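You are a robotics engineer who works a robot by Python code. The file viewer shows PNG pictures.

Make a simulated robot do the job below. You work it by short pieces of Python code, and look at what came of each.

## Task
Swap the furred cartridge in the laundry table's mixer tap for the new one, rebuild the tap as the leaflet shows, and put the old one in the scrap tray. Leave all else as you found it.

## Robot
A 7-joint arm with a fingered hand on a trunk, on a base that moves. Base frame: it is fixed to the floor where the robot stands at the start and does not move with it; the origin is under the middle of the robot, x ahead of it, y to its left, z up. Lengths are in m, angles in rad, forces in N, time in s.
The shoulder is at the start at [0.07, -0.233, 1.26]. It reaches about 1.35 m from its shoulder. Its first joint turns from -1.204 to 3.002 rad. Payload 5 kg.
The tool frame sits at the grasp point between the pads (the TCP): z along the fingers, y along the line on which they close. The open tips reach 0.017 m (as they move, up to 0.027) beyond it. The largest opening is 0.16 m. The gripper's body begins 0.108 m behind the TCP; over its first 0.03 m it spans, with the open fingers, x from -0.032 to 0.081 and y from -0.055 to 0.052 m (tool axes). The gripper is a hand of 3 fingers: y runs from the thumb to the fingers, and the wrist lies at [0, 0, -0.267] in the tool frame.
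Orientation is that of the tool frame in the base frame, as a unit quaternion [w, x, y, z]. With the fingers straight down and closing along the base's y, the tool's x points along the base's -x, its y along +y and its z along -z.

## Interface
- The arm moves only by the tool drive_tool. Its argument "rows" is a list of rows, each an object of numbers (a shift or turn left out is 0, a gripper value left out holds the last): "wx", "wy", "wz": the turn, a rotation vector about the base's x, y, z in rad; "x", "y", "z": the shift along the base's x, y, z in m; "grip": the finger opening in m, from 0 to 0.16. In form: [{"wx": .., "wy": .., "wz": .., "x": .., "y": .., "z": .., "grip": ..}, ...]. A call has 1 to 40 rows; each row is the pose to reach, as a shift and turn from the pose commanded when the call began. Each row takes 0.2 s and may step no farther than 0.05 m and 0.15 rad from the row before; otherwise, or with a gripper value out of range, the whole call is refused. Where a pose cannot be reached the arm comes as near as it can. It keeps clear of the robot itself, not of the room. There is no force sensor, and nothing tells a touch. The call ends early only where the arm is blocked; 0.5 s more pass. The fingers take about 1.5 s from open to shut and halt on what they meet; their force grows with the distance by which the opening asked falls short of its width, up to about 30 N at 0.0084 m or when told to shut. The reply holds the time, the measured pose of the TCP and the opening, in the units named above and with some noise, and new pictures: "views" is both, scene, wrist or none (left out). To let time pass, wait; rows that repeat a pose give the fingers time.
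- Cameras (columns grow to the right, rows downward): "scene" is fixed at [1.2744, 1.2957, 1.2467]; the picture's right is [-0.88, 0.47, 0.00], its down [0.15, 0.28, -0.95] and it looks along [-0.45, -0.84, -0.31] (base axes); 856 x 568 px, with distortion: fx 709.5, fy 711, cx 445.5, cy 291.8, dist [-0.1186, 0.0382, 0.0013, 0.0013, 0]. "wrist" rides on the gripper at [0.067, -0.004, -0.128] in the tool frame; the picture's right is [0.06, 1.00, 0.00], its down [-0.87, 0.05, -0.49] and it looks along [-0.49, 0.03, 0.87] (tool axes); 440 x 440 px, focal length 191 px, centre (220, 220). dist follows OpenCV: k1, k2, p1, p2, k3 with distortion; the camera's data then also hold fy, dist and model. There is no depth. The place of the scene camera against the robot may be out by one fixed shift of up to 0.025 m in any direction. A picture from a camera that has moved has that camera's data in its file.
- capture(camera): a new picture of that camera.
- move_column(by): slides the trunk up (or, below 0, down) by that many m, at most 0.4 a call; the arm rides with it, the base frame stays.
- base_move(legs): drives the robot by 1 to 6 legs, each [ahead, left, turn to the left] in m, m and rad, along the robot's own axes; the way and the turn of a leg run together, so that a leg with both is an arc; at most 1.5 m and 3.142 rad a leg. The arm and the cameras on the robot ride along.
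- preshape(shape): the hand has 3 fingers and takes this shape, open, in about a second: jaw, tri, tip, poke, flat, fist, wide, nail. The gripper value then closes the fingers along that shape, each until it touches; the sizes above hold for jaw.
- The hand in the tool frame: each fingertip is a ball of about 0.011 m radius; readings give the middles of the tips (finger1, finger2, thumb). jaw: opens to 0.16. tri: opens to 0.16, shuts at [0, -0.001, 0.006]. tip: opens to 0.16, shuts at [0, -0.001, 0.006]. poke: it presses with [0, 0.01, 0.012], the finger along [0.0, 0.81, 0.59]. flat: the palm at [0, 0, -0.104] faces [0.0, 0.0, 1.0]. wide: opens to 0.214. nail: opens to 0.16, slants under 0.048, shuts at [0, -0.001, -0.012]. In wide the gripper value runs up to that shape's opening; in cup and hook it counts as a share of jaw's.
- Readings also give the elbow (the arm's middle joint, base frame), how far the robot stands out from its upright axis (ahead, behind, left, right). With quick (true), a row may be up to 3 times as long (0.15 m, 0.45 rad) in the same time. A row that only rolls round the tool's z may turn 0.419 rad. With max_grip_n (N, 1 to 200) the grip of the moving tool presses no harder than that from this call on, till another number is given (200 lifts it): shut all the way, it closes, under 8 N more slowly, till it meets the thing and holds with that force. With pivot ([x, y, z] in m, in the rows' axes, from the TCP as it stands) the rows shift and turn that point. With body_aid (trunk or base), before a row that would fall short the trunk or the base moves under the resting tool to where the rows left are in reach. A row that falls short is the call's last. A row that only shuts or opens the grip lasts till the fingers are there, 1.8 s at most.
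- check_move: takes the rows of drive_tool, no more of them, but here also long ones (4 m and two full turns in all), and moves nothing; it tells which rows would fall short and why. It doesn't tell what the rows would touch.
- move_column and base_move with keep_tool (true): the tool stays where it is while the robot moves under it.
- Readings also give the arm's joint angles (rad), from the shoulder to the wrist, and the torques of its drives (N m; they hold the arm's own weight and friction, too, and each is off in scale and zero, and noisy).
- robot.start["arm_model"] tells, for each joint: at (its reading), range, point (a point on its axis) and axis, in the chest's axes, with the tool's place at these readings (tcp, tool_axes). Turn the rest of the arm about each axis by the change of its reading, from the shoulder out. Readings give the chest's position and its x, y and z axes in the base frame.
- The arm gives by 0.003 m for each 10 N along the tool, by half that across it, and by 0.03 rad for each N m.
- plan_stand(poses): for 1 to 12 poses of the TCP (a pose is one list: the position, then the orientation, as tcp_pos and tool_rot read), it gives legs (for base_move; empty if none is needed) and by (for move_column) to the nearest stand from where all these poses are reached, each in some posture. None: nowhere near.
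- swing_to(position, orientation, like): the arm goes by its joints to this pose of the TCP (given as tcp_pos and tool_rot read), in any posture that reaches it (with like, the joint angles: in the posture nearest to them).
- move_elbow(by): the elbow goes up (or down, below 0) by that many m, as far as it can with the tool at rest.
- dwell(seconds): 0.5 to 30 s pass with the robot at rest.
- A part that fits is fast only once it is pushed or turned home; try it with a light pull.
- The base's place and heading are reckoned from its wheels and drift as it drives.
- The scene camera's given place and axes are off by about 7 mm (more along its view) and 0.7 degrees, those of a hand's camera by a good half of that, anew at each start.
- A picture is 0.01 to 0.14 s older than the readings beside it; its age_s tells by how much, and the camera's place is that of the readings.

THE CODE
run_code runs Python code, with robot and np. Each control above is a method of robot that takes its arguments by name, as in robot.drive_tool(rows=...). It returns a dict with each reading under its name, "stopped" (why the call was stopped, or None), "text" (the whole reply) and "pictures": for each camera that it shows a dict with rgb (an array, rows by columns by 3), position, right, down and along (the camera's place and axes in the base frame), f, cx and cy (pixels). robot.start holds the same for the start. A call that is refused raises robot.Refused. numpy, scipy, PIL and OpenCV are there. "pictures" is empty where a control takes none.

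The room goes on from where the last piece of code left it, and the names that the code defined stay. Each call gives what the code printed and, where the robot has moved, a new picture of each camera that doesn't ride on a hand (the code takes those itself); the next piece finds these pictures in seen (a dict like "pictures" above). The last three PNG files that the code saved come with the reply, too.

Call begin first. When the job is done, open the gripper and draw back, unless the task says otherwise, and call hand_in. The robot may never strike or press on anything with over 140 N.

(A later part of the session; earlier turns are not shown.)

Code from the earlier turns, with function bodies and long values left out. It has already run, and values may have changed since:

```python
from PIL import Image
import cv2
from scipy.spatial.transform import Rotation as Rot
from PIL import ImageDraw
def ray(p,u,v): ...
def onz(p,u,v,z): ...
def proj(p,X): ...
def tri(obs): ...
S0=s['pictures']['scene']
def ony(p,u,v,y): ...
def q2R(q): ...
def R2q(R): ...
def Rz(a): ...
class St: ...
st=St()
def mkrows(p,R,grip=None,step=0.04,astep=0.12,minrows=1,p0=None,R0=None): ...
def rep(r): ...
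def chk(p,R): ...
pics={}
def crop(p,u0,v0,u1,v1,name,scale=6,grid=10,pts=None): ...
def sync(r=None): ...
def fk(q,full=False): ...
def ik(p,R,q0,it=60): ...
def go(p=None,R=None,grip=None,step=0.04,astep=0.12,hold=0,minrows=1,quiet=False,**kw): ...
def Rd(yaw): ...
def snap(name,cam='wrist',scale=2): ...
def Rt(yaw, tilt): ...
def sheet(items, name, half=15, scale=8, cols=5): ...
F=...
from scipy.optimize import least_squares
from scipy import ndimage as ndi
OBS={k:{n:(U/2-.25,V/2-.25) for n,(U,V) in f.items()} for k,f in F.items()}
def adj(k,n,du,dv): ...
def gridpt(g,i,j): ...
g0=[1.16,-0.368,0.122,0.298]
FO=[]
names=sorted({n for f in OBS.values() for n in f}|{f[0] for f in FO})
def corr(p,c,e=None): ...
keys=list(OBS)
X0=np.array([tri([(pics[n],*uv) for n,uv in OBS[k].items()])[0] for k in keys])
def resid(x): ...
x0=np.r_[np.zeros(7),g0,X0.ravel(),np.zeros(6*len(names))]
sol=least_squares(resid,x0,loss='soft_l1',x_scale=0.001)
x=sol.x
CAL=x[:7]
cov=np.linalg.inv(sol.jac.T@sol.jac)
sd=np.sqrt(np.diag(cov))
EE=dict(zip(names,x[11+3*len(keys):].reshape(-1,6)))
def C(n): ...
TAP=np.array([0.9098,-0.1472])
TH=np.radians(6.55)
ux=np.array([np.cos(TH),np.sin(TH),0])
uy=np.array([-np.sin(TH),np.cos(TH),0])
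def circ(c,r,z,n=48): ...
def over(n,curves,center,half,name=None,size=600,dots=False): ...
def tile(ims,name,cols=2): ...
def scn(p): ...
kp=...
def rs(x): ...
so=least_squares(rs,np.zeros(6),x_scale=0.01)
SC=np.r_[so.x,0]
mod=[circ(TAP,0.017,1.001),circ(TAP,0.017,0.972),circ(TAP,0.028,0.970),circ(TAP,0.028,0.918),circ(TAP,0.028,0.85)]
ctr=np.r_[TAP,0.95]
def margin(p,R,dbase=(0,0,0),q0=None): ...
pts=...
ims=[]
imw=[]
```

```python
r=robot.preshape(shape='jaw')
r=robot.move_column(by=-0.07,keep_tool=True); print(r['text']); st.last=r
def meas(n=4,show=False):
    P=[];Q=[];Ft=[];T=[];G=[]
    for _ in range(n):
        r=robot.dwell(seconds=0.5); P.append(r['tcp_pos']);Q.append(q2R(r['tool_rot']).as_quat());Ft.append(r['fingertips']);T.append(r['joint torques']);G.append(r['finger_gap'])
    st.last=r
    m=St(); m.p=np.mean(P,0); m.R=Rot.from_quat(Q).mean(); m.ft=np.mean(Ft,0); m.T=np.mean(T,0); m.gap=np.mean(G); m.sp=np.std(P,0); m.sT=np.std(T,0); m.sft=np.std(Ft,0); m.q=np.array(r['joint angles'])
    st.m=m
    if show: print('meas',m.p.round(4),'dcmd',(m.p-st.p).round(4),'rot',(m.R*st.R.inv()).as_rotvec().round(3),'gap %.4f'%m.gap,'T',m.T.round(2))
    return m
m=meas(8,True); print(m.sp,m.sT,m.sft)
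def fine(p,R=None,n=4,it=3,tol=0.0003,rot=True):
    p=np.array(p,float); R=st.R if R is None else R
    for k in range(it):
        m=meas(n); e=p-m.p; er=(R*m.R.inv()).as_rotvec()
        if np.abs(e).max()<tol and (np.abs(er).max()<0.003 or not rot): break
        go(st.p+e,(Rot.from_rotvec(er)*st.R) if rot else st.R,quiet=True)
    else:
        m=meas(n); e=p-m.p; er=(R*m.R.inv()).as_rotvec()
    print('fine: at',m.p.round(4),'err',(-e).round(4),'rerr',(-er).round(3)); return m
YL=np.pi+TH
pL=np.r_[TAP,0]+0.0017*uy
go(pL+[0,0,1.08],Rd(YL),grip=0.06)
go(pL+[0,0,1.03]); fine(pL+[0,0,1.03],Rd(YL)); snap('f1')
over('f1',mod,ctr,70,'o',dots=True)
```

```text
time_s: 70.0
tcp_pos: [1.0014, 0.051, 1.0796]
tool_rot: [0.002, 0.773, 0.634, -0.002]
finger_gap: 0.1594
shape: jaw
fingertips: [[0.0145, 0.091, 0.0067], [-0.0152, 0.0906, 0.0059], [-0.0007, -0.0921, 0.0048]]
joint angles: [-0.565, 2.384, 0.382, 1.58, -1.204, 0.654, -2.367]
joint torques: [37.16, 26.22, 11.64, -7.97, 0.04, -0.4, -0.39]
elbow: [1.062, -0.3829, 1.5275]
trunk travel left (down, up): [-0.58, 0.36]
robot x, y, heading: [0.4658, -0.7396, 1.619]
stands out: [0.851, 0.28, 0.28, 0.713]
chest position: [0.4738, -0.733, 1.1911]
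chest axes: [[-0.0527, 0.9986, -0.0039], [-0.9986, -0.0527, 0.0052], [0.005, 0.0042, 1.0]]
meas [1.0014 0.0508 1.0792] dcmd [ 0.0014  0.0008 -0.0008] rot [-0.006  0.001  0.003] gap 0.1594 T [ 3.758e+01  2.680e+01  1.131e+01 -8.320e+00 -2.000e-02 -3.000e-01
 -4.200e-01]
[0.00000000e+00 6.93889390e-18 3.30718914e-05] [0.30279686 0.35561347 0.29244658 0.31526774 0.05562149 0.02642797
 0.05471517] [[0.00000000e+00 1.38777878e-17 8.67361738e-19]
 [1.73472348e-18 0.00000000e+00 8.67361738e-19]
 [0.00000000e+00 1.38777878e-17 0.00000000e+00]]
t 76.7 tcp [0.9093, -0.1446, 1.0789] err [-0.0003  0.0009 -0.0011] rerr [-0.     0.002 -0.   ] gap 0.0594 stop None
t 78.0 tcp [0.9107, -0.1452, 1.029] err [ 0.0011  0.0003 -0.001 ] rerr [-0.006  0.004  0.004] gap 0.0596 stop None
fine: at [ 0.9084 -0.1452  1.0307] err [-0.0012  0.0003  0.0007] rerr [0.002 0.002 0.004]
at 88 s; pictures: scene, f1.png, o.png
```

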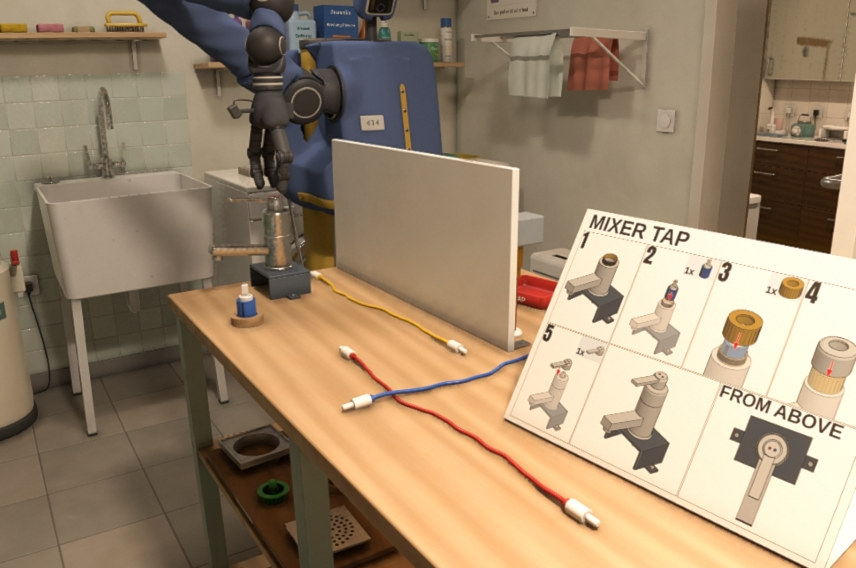

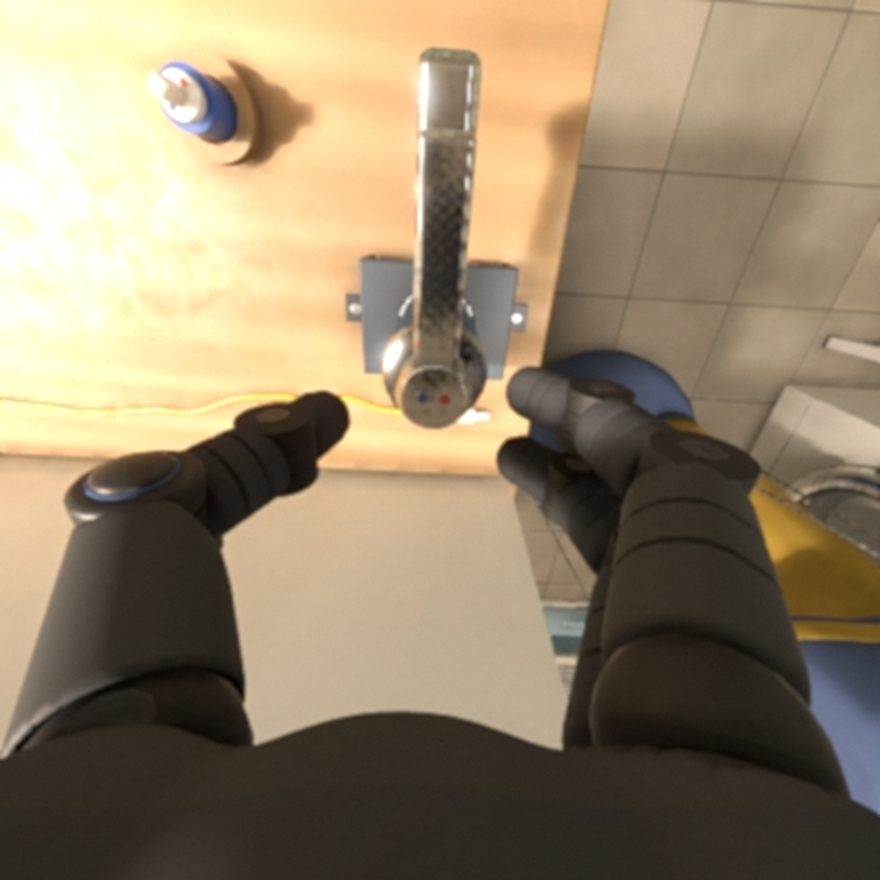

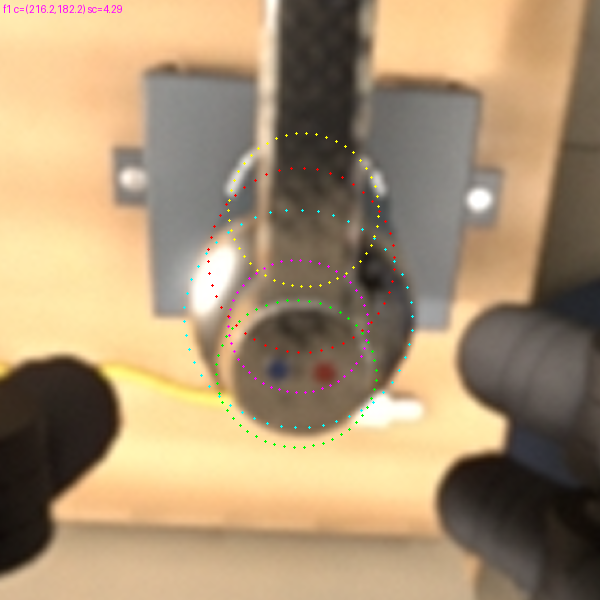

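```python
np.set_printoptions(suppress=True,linewidth=160)
def zoom2px(a,b,u,v,sc,size=600): return (u+(a-size/2)/sc, v+(b-size/2)/sc)
hub=onz(C('f1'),*zoom2px(301,371,216.2,182.2,4.29),1.001); print(hub, pics['f1']['meas'][0])
d=hub+0.0017*uy-pics['f1']['meas'][0]; d[2]=0; print(d)
def tipsW(r=None):
    r=r or st.last
    return np.array(r['tcp_pos'])+q2R(r['tool_rot']).apply(r['fingertips'])
def cfit(P):
    A=np.c_[2*P[:,:2],np.ones(3)]; b=(P[:,:2]**2).sum(1); x=np.linalg.solve(A,b); return x[:2],np.sqrt(x[2]+x[0]**2+x[1]**2)-0.011
def gripinfo():
    r=st.last; ft=np.array(r['fingertips']); c,rr=cfit(ft); cw,_=cfit(tipsW())
    print('tips',ft.round(4).tolist(),'gap',r['finger_gap'],'centre tool',c.round(4),'r %.4f'%rr,'world',cw.round(4),'z',tipsW()[:,2].round(4))
go(st.p+d+[0,0,0.991-1.0305],step=0.01,hold=1)
meas(4,True)
go(grip=0.0,max_grip_n=6,hold=6); gripinfo(); meas(4,True); gripinfo(); snap('f2')
```

```text
[ 0.91143048 -0.14792203  1.001     ] [ 0.9084 -0.1452  1.0307]
[ 0.00283656 -0.00103312  0.        ]
t 89.2 tcp [0.9125, -0.1463, 0.9905] err [ 0.0009  0.0017 -0.0017] rerr [-0.002  0.006  0.001] gap 0.0596 stop None
meas [ 0.9125 -0.1465  0.9906] dcmd [ 0.0009  0.0015 -0.0016] rot [-0.     0.008  0.001] gap 0.0596 T [25.02 30.96 12.03 -4.88 -0.03 -0.26 -0.36]
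t 93.8 tcp [0.9125, -0.1465, 0.9908] err [ 0.0009  0.0015 -0.0014] rerr [-0.     0.008  0.001] gap 0.0266 stop None
tips [[0.0155, 0.0214, 0.0068], [-0.0157, 0.0255, 0.0074], [-0.0004, -0.0261, 0.0048]] gap 0.0266 centre tool [-0.003   0.0012] r 0.0164 world [ 0.9096 -0.148 ] z [0.9839 0.9834 0.9861]
meas [ 0.9125 -0.1465  0.9907] dcmd [ 0.0009  0.0015 -0.0015] rot [-0.     0.008  0.001] gap 0.0266 T [24.94 30.61 11.52 -5.07 -0.03 -0.24 -0.43]
tips [[0.0155, 0.0214, 0.0068], [-0.0157, 0.0255, 0.0074], [-0.0004, -0.0261, 0.0048]] gap 0.0266 centre tool [-0.003   0.0012] r 0.0164 world [ 0.9096 -0.148 ] z [0.9838 0.9833 0.986 ]
at 96 s; pictures: scene, f2.png
```

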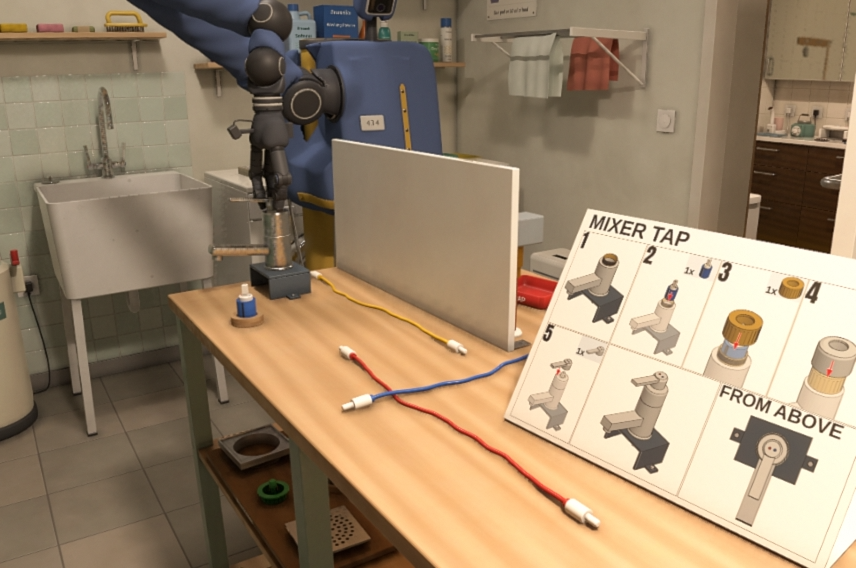

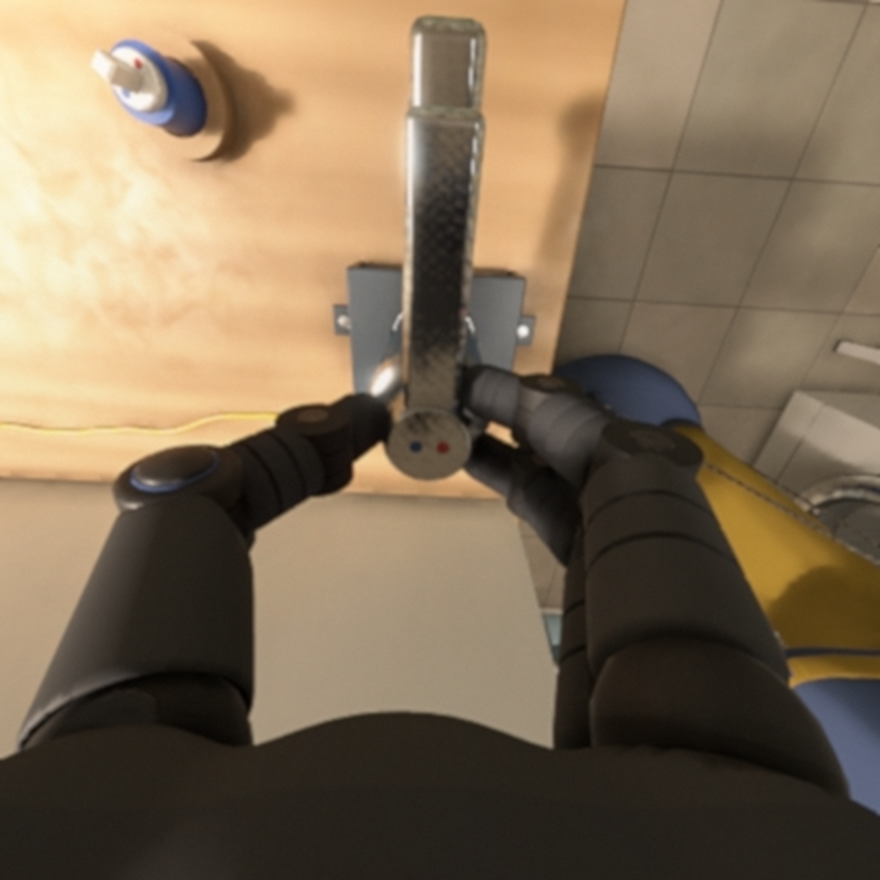

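```python
def toolpt(n,u,v,zt):
    # point in the tool frame, on the plane tool z = zt
    p=C(n); o,d=ray(p,u,v); P,R=pics[n]['meas']
    # use the camera's own nominal mounting so that rounding does not matter
    o=R.inv().apply(o-P); d=R.inv().apply(d); return o+d*(zt-o[2])/d[2]
print(toolpt('f2',429/2-.25,447/2-.25,-0.0103), onz(C('f2'),429/2-.25,447/2-.25,1.001))
go(grip=0.045,hold=2,quiet=True)
go(st.p-0.003*ux+[0,0,0.0005],Rot.from_rotvec([0,-0.004,0])*st.R,hold=1)
go(grip=0.0,max_grip_n=6,hold=4); gripinfo(); snap('f3')
```

```text
[-0.00246761  0.0016578  -0.0103    ] [ 0.91026605 -0.14845643  1.001     ]
t 98.4 tcp [0.9101, -0.1464, 0.9906] err [ 0.0015  0.0019 -0.0021] rerr [ 0.     0.002 -0.001] gap 0.0448 stop None
t 100.9 tcp [0.9081, -0.147, 0.992] err [-0.0005  0.0013 -0.0007] rerr [-0.002 -0.    -0.001] gap 0.0277 stop None
tips [[0.0149, 0.0215, 0.0072], [-0.0151, 0.0234, 0.0057], [0.0, -0.0269, 0.0046]] gap 0.0277 centre tool [-0.0015  0.0001] r 0.0160 world [ 0.9067 -0.1472] z [0.985  0.9862 0.9874]
at 101 s; pictures: scene, f3.png
```

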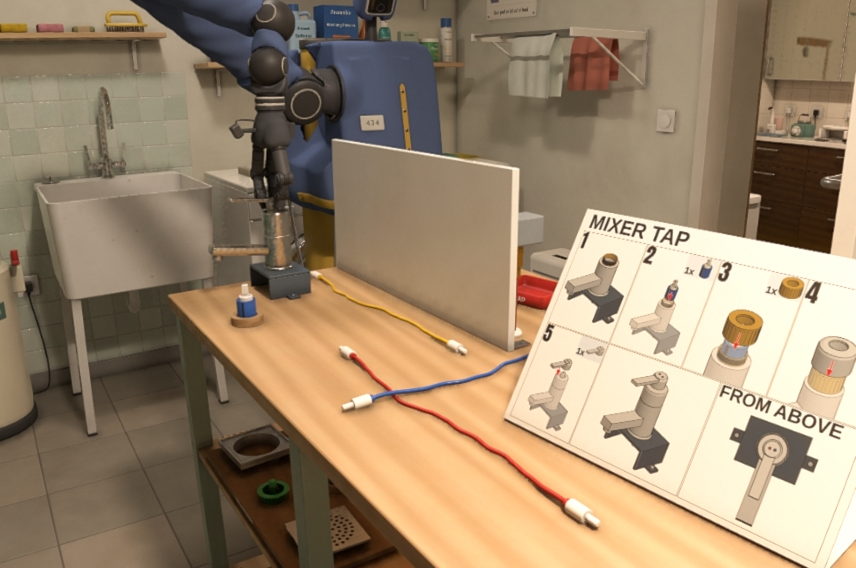

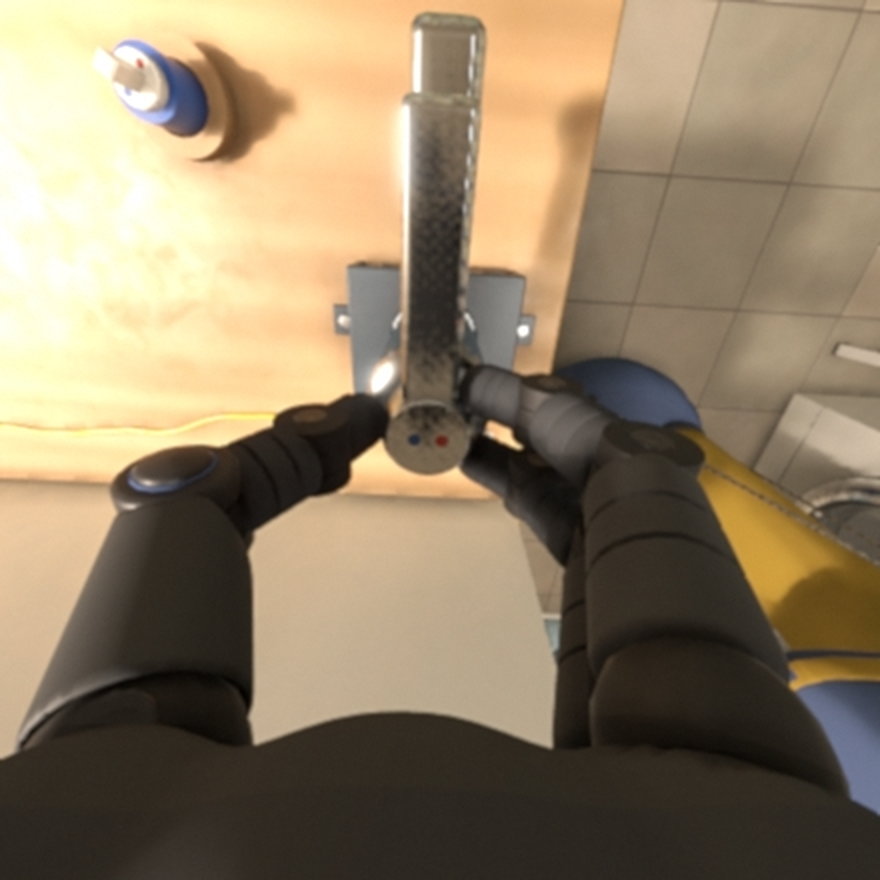

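```python
go(grip=0.0,max_grip_n=25,hold=3); gripinfo(); m0=meas(4,True); snap('f4',scale=0)
LEV_CMD=(st.p.copy(),st.R); print(LEV_CMD[0])
for k in range(4):
    go(st.p+[0,0,0.003],quiet=True); m=meas(2); print((m.p-st.p).round(4),(m.T-m0.T).round(2),m.gap,m.ft[:,2])
snap('f5'); snap('fs5','scene',0); over('fs5',mod,ctr+[0,0,0.03],45,'o',dots=True)
```

```text
t 101.7 tcp [0.9081, -0.1468, 0.9919] err [-0.0005  0.0015 -0.0008] rerr [ 0.     0.    -0.001] gap 0.0258 stop None
tips [[0.0147, 0.0209, 0.0072], [-0.015, 0.0223, 0.006], [-0.0001, -0.0256, 0.0051]] gap 0.0258 centre tool [-0.0012  0.0003] r 0.0150 world [ 0.9071 -0.1473] z [0.9848 0.9857 0.9868]
meas [ 0.9081 -0.1468  0.9919] dcmd [-0.0005  0.0015 -0.0008] rot [-0.    -0.    -0.001] gap 0.0258 T [26.33 30.54 12.7  -5.84  0.46 -0.2  -0.45]
[ 0.90858046 -0.14831972  0.992725  ]
[-0.0003  0.0024 -0.0009] [-0.11  0.16  0.47  1.38  0.2   0.49  0.08] 0.0255 [0.0061 0.006  0.0041]
[ 0.0006  0.001  -0.0006] [-0.46  0.1   0.46  0.89  0.3   0.54  0.09] 0.0255 [0.0061 0.006  0.0041]
[ 0.0004  0.0013 -0.0017] [-0.1   0.4   0.12  0.37  0.11  0.12  0.05] 0.0255 [0.0061 0.006  0.0041]
[-0.0006  0.0016 -0.001 ] [-0.99  0.38  0.35 -0.26  0.58 -0.14  0.01] 0.02595 [0.0064 0.006  0.0041]
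at 110 s; pictures: scene, f5.png, o.png
```

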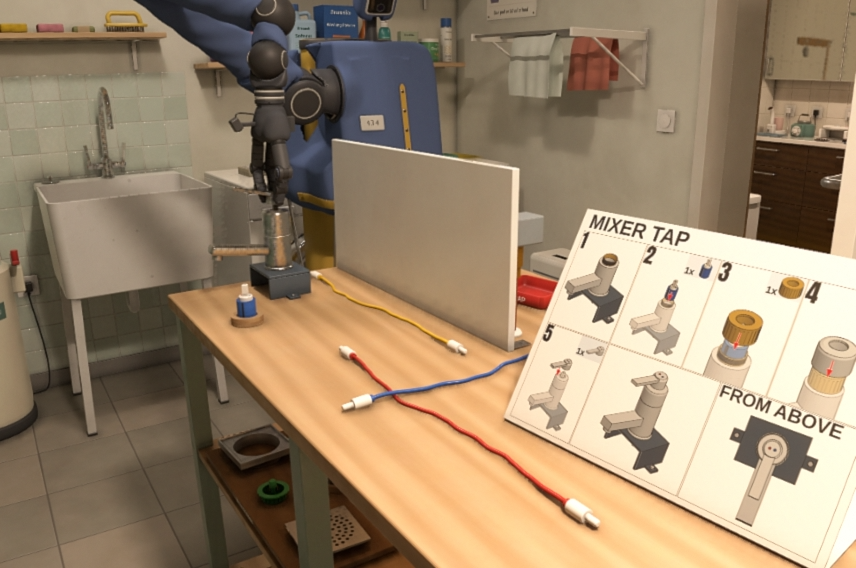

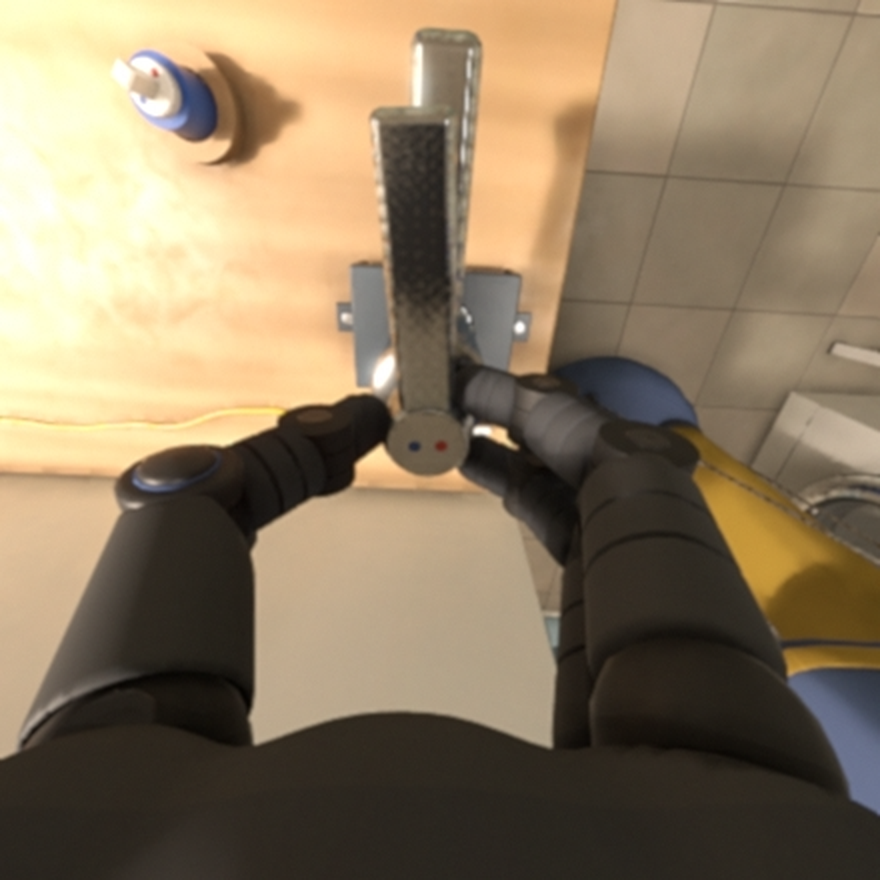

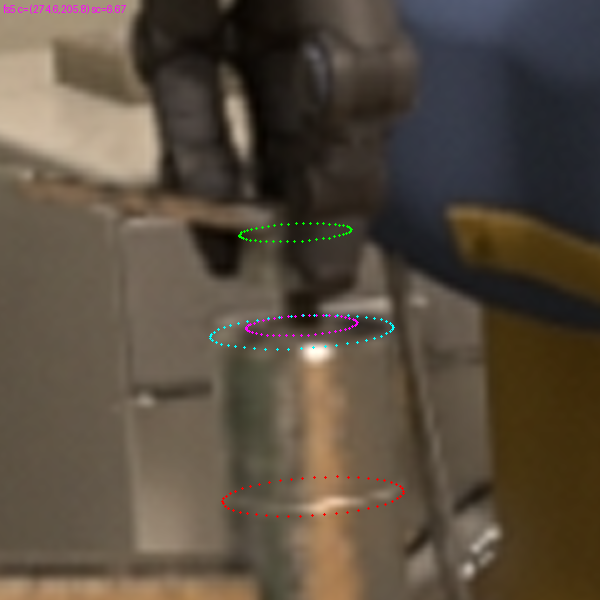

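```python
ims=[over('f4',[],(215,150),110,size=400),over('f5',[],(215,150),110,size=400)]
for k in range(6):
    go(st.p+[0,0,0.003],quiet=True); m=meas(2); print((m.p-st.p).round(4),(m.T-m0.T).round(2),m.gap,m.ft.ravel())
    if k in(1,5): snap('f6_%d'%k,scale=0); ims.append(over('f6_%d'%k,[],(215,150),110,size=400))
snap('fs6','scene',0); ims+=[over('fs5',[],ctr+[0.02,0,0.04],40,size=400),over('fs6',[],ctr+[0.02,0,0.04],40,size=400)]
tile(ims,'o',3)
```

```text
[0.0009 0.0026 0.0011] [-0.54  0.03 -0.93  0.27 -0.54 -0.17  0.02] 0.0265 [ 0.0152  0.0194  0.0051 -0.0151  0.0229  0.0052  0.0004 -0.0258  0.0045]
[ 0.0009  0.0032 -0.0014] [-0.78  0.08 -0.87  0.25 -0.53 -0.12  0.06] 0.0265 [ 0.0152  0.0194  0.0051 -0.0151  0.0229  0.0052  0.0004 -0.0258  0.0045]
[ 0.0001  0.0021 -0.0014] [-0.63  0.16 -0.59  0.18 -0.48 -0.12  0.07] 0.025849999999999998 [ 0.015    0.0187   0.0066  -0.01495  0.02245  0.00585  0.      -0.0242   0.0041 ]
[0.0005 0.0016 0.0003] [-1.   -0.2  -1.03  0.18 -0.54 -0.12  0.07] 0.0258 [ 0.015   0.0187  0.0066 -0.0148  0.022   0.0065  0.     -0.0242  0.0041]
[ 0.0008  0.0023 -0.0002] [-0.63  0.19 -1.38 -0.29 -0.54 -0.13  0.09] 0.0258 [ 0.015   0.0187  0.0066 -0.0148  0.022   0.0065  0.     -0.0242  0.0041]
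[0.0012 0.0018 0.0006] [-1.07  0.3  -0.58 -0.06 -0.5  -0.08  0.03] 0.0258 [ 0.015   0.0187  0.0066 -0.0148  0.022   0.0065  0.     -0.0242  0.0041]
at 119 s; pictures: scene, o.png
```

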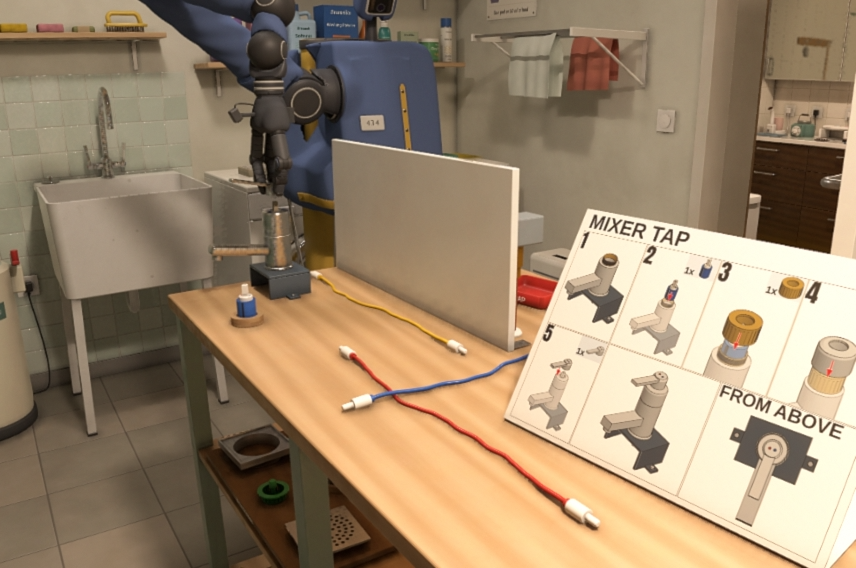

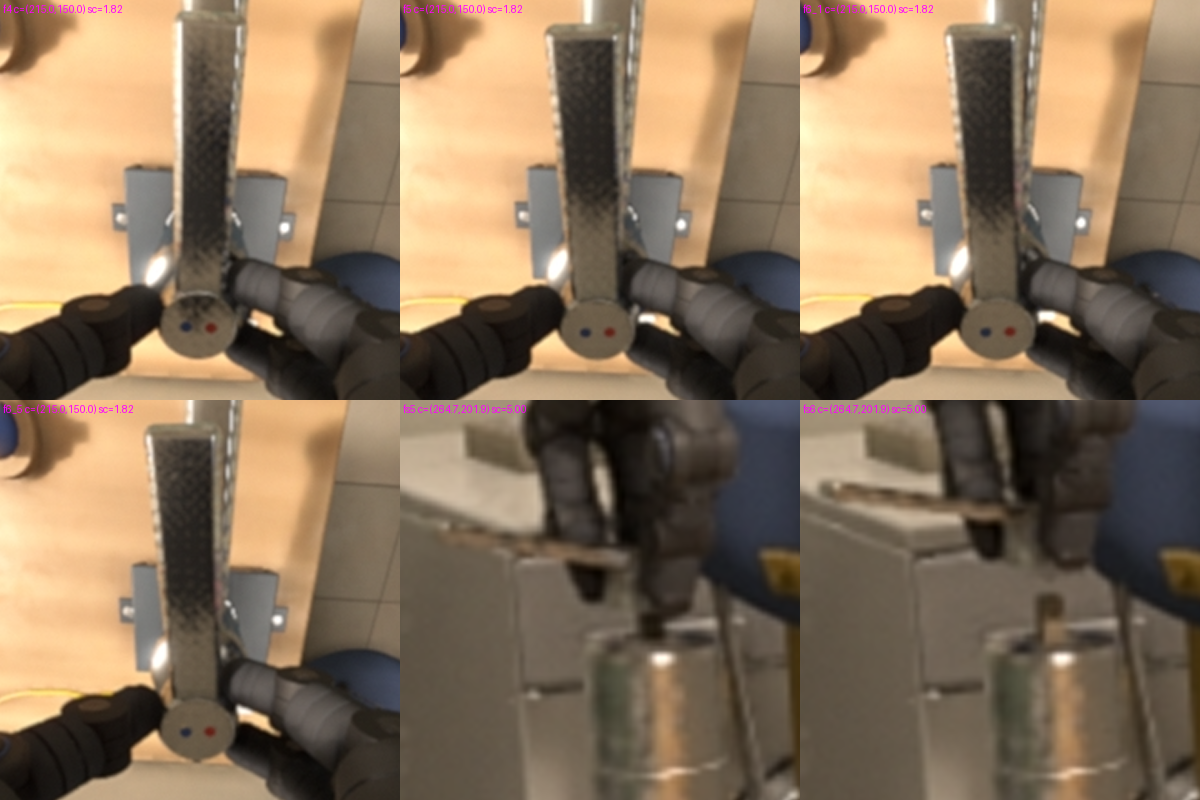

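```python
go(st.p+[0,0,0.05]); snap('f7',scale=0)
def topview(n,x0=0.68,x1=1.18,y0=-0.28,y1=0.32,z=0.8,ppm=1200,grid=0.05):
    p=C(n); xs=np.arange(x0,x1,1/ppm); ys=np.arange(y1,y0,-1/ppm); X,Y=np.meshgrid(xs,ys)
    W=proj(p,np.stack([X.ravel(),Y.ravel(),np.full(X.size,z)],1)).astype(np.float32)
    im=Image.fromarray(cv2.remap(p['rgb'],W[:,0].reshape(X.shape),W[:,1].reshape(X.shape),cv2.INTER_CUBIC)); d=ImageDraw.Draw(im)
    for gx in np.arange(np.ceil(x0/grid)*grid,x1,grid):
        d.text(((gx-x0)*ppm,2),'%.3f'%gx,fill=(255,0,255))
        for gy in np.arange(np.ceil(y0/grid)*grid,y1,grid):
            a,b=(gx-x0)*ppm,(y1-gy)*ppm; d.ellipse([a-1,b-1,a+1,b+1],fill=(0,160,0))
    for gy in np.arange(np.ceil(y0/grid)*grid,y1,grid): d.text((2,(y1-gy)*ppm-5),'%.3f'%gy,fill=(255,0,255))
    return im
tile([topview('e2'),topview('e4')],'o')
tile([over('f3',[],(218,140),105,size=700),over('f7',[],(218,140),105,size=700)],'o2')
```

```text
t 120.2 tcp [0.9086, -0.1455, 1.0726] err [ 0.      0.0028 -0.0001] rerr [0.    0.002 0.001] gap 0.0258 stop None
at 120 s; pictures: scene, o.png, o2.png
```

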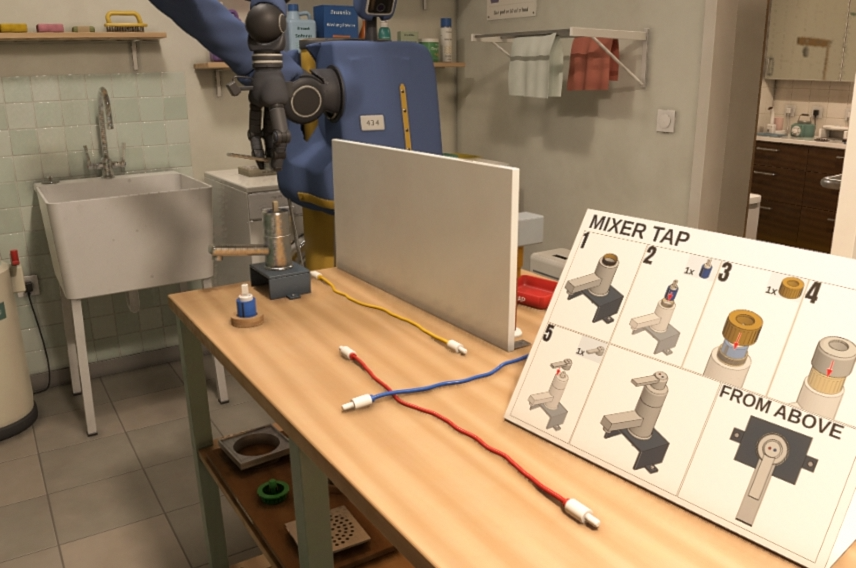

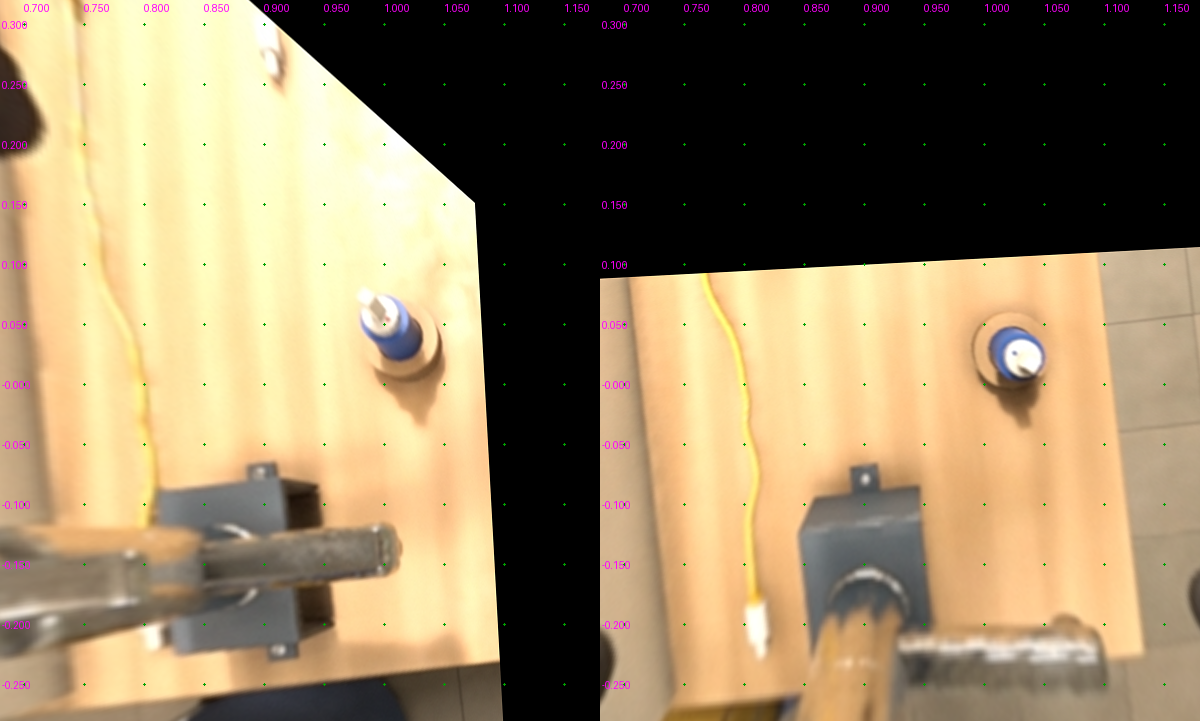

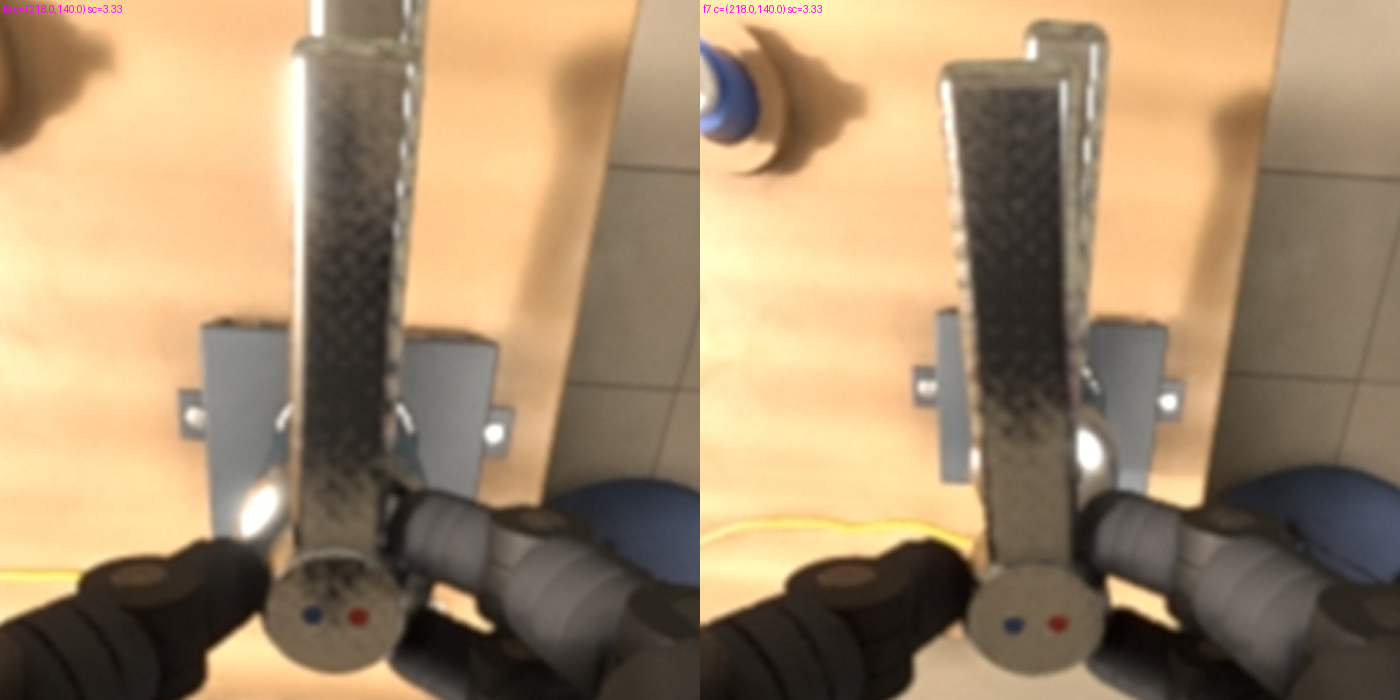

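```python
def wrench(dT,q):
    CA=np.array(st.last['chest axes']); x,Rm,ps,axs=fk(q,True)
    Jv=np.cross(axs,x-ps)@CA; Jw=axs@CA   # rows per joint, base frame
    w_=1/np.array([.45,.45,.45,.45,.2,.2,.15])
    F=np.linalg.lstsq(Jv*w_[:,None],dT*w_,rcond=None)[0]
    return -F   # force on the hand from outside (if the sign of the torques follows the axes)
def descend(dz,step=0.001,n=3,fmax=4.0,verbose=True):
    go(st.p+[0,0,-step],quiet=True); mb=meas(n+2); z0=st.p[2]; out=False
    while st.p[2]>z0-dz+step+1e-6:
        go(st.p+[0,0,-step],quiet=True); m=meas(n); Fo=wrench(m.T-mb.T,m.q)
        if verbose: print('zc %.4f zm %.4f'%(st.p[2],m.p[2]),'dxy',(m.p-st.p)[:2].round(4),'F',Fo.round(1),'T7 %.2f'%(m.T[6]-mb.T[6]),'gap %.4f'%m.gap)
        if abs(Fo[2])>fmax: out=True;break
    return out
RLp=Rot.from_rotvec(uy*np.radians(8.0))*Rd(YL)
chk([0.95,0.14,0.83],RLp)
go([0.95,0.14,1.05]); go([0.95,0.14,0.86],RLp); go([0.95,0.14,0.835],step=0.01,hold=1); print(st.last['joint angles'])
snap('g1'); snap('gs1','scene',0)
over('gs1',[circ((0.95,0.14),0.016,0.8)],np.array([0.98,0.14,0.83]),45,'o',dots=True)
```

```text
every row is in reach
fingertips at the last pose, as now bent (base frame): [[0.966, 0.124, 0.821], [0.937, 0.118, 0.825], [0.947, 0.166, 0.825]]
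t 122.2 tcp [0.9489, 0.1412, 1.0483] err [-0.0011  0.0012 -0.0017] rerr [-0.004  0.004 -0.001] gap 0.0262 stop None
t 123.6 tcp [0.9494, 0.1403, 0.8598] err [-0.0006  0.0003 -0.0002] rerr [-0.002 -0.001  0.006] gap 0.0262 stop None
t 124.8 tcp [0.9492, 0.1414, 0.8332] err [-0.0008  0.0014 -0.0018] rerr [-0.002 -0.001  0.006] gap 0.0262 stop None
[-1.038, 2.37, 0.565, 1.405, -0.939, 0.578, -1.026]
at 125 s; pictures: scene, g1.png, o.png
```

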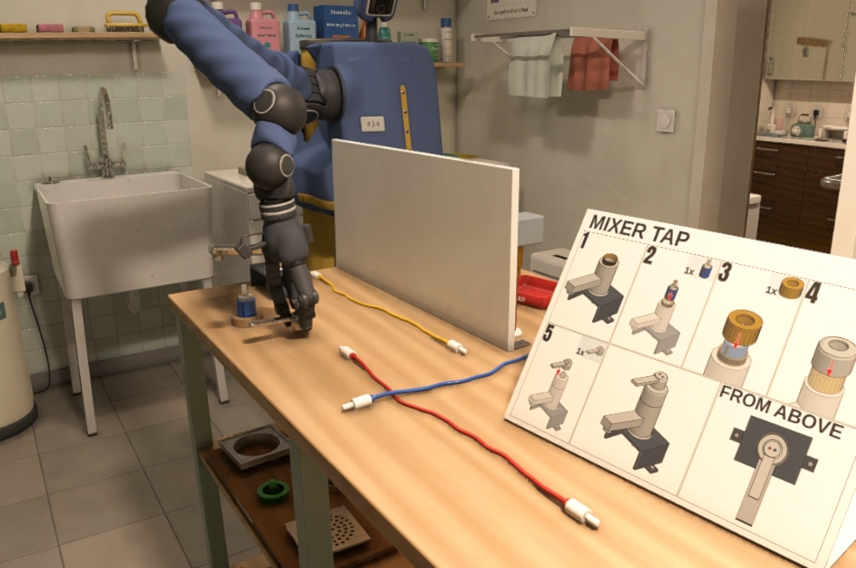

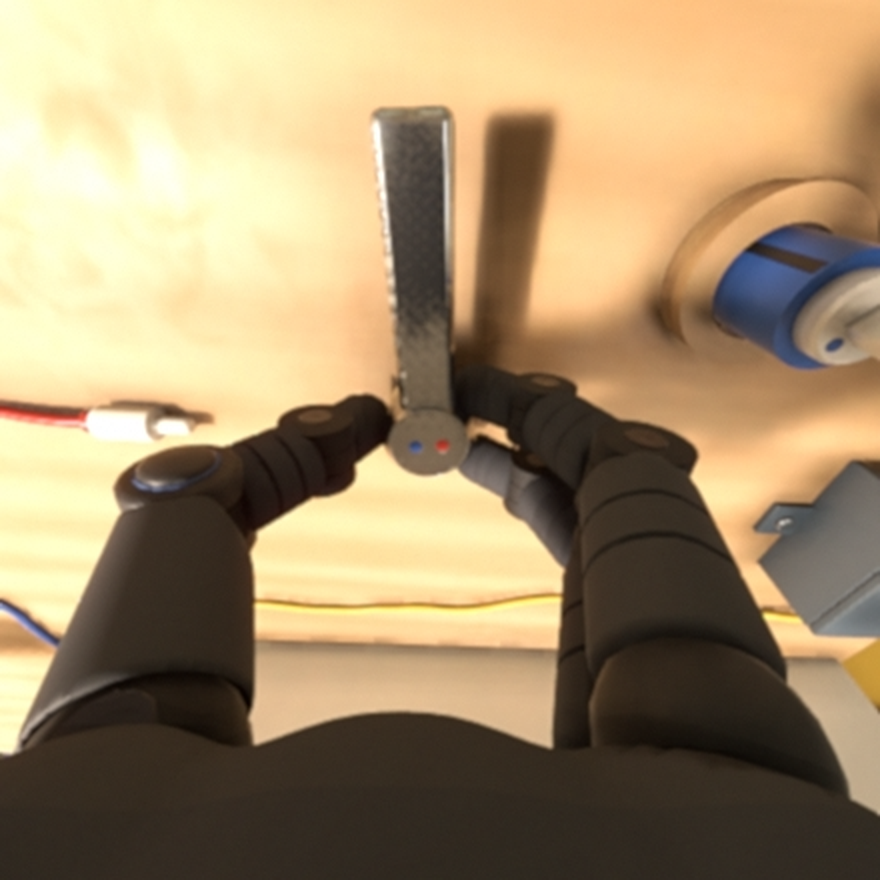

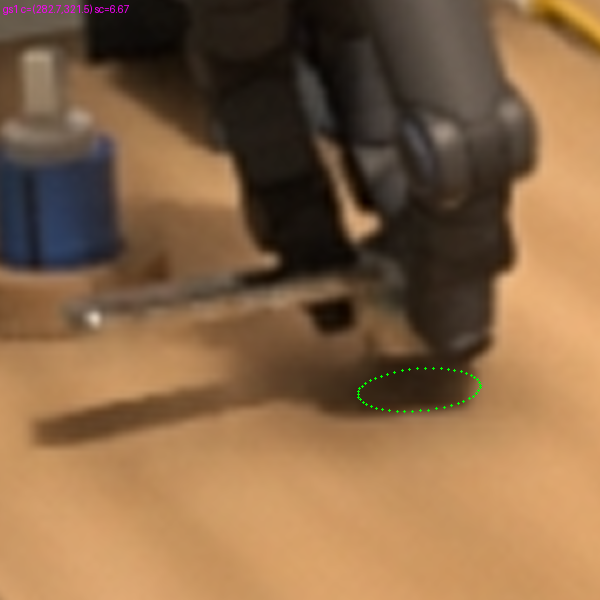

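```python
go(st.p+[0,0,-0.006],step=0.005)
print(descend(0.014,fmax=3.5))
snap('g2')
```

```text
t 125.6 tcp [0.9497, 0.1405, 0.8273] err [-0.0003  0.0005 -0.0017] rerr [-0.002 -0.001  0.006] gap 0.0262 stop None
zc 0.8270 zm 0.8254 dxy [0.0009 0.0008] F [-0.2  0.   0.2] T7 -0.02 gap 0.0262
zc 0.8260 zm 0.8253 dxy [-0.0009  0.0014] F [ 0.2 -0.3  0.7] T7 0.02 gap 0.0262
zc 0.8250 zm 0.8251 dxy [0.0004 0.002 ] F [-0.2 -0.2  0.4] T7 -0.00 gap 0.0262
zc 0.8240 zm 0.8230 dxy [0.0005 0.0021] F [0.  0.3 0.2] T7 0.05 gap 0.0259
zc 0.8230 zm 0.8221 dxy [-0.0004  0.0015] F [ 0.1 -0.3  0.4] T7 -0.01 gap 0.0258
zc 0.8220 zm 0.8213 dxy [0.0001 0.0008] F [-0.1 -0.1  0.8] T7 0.01 gap 0.0256
zc 0.8210 zm 0.8211 dxy [-0.0002  0.0012] F [ 0.5 -0.9  3.5] T7 -0.04 gap 0.0256
True
at 143 s; pictures: scene, g2.png
```

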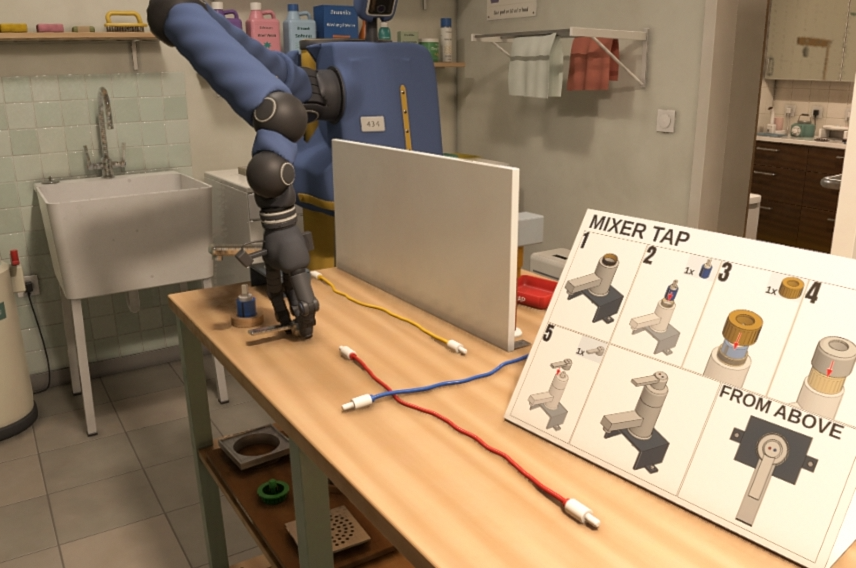

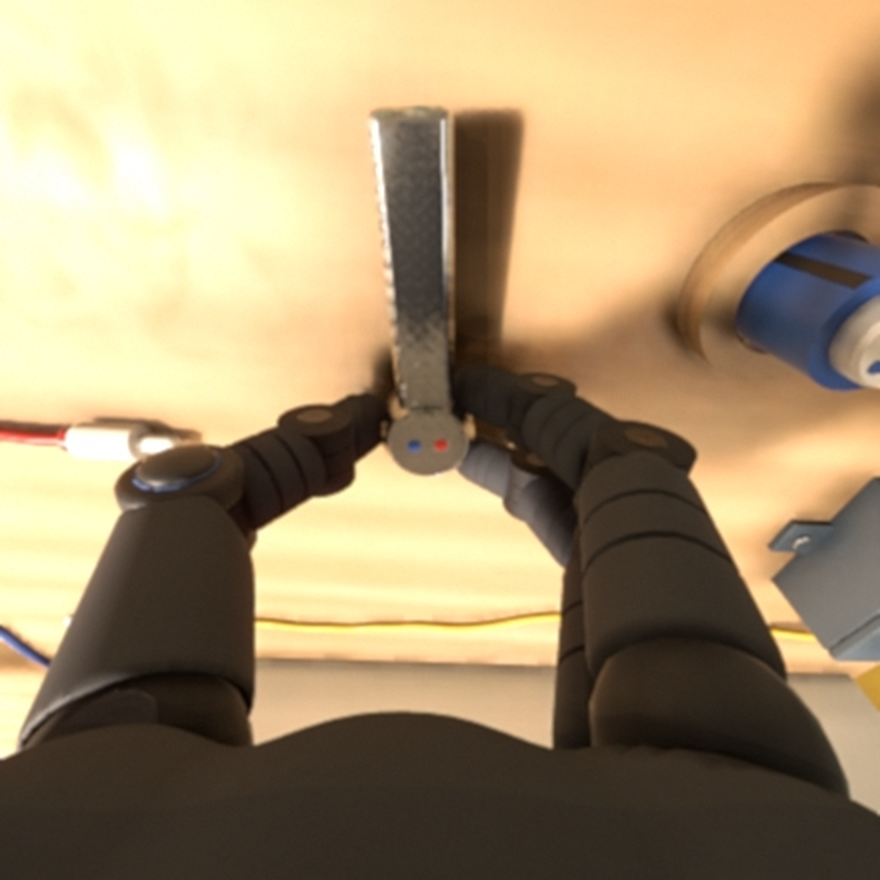

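```python
def release(g1,g0=None,n=8):
    g0=st.last['finger_gap'] if g0 is None else g0
    rows=[dict(grip=float(g)) for g in np.linspace(g0+0.003,g1,n)]
    r=robot.drive_tool(rows=rows); st.last=r; st.g=g1; print('released',r['finger_gap'],r['stopped'])
go(st.p+[0,0,0.0005],max_grip_n=5,hold=2,quiet=True)
release(0.055); snap('g3')
go(st.p+[0,0,0.06],step=0.015); go(st.p+[0,0,0.02],Rd(YL),hold=1); snap('g4'); snap('gs4','scene',0)
over('gs4',[circ((0.95,0.14),0.016,0.8)],np.array([0.98,0.14,0.83]),45,'o',dots=True)
```

```text
released 0.0559 None
t 148.4 tcp [0.9486, 0.1422, 0.8809] err [-0.0014  0.0022 -0.0006] rerr [ 0.    -0.001  0.006] gap 0.0551 stop None
t 149.4 tcp [0.9506, 0.1409, 0.9003] err [ 0.0006  0.0009 -0.0012] rerr [-0.004  0.006  0.002] gap 0.0551 stop None
at 149 s; pictures: scene, g3.png, g4.png, o.png
```

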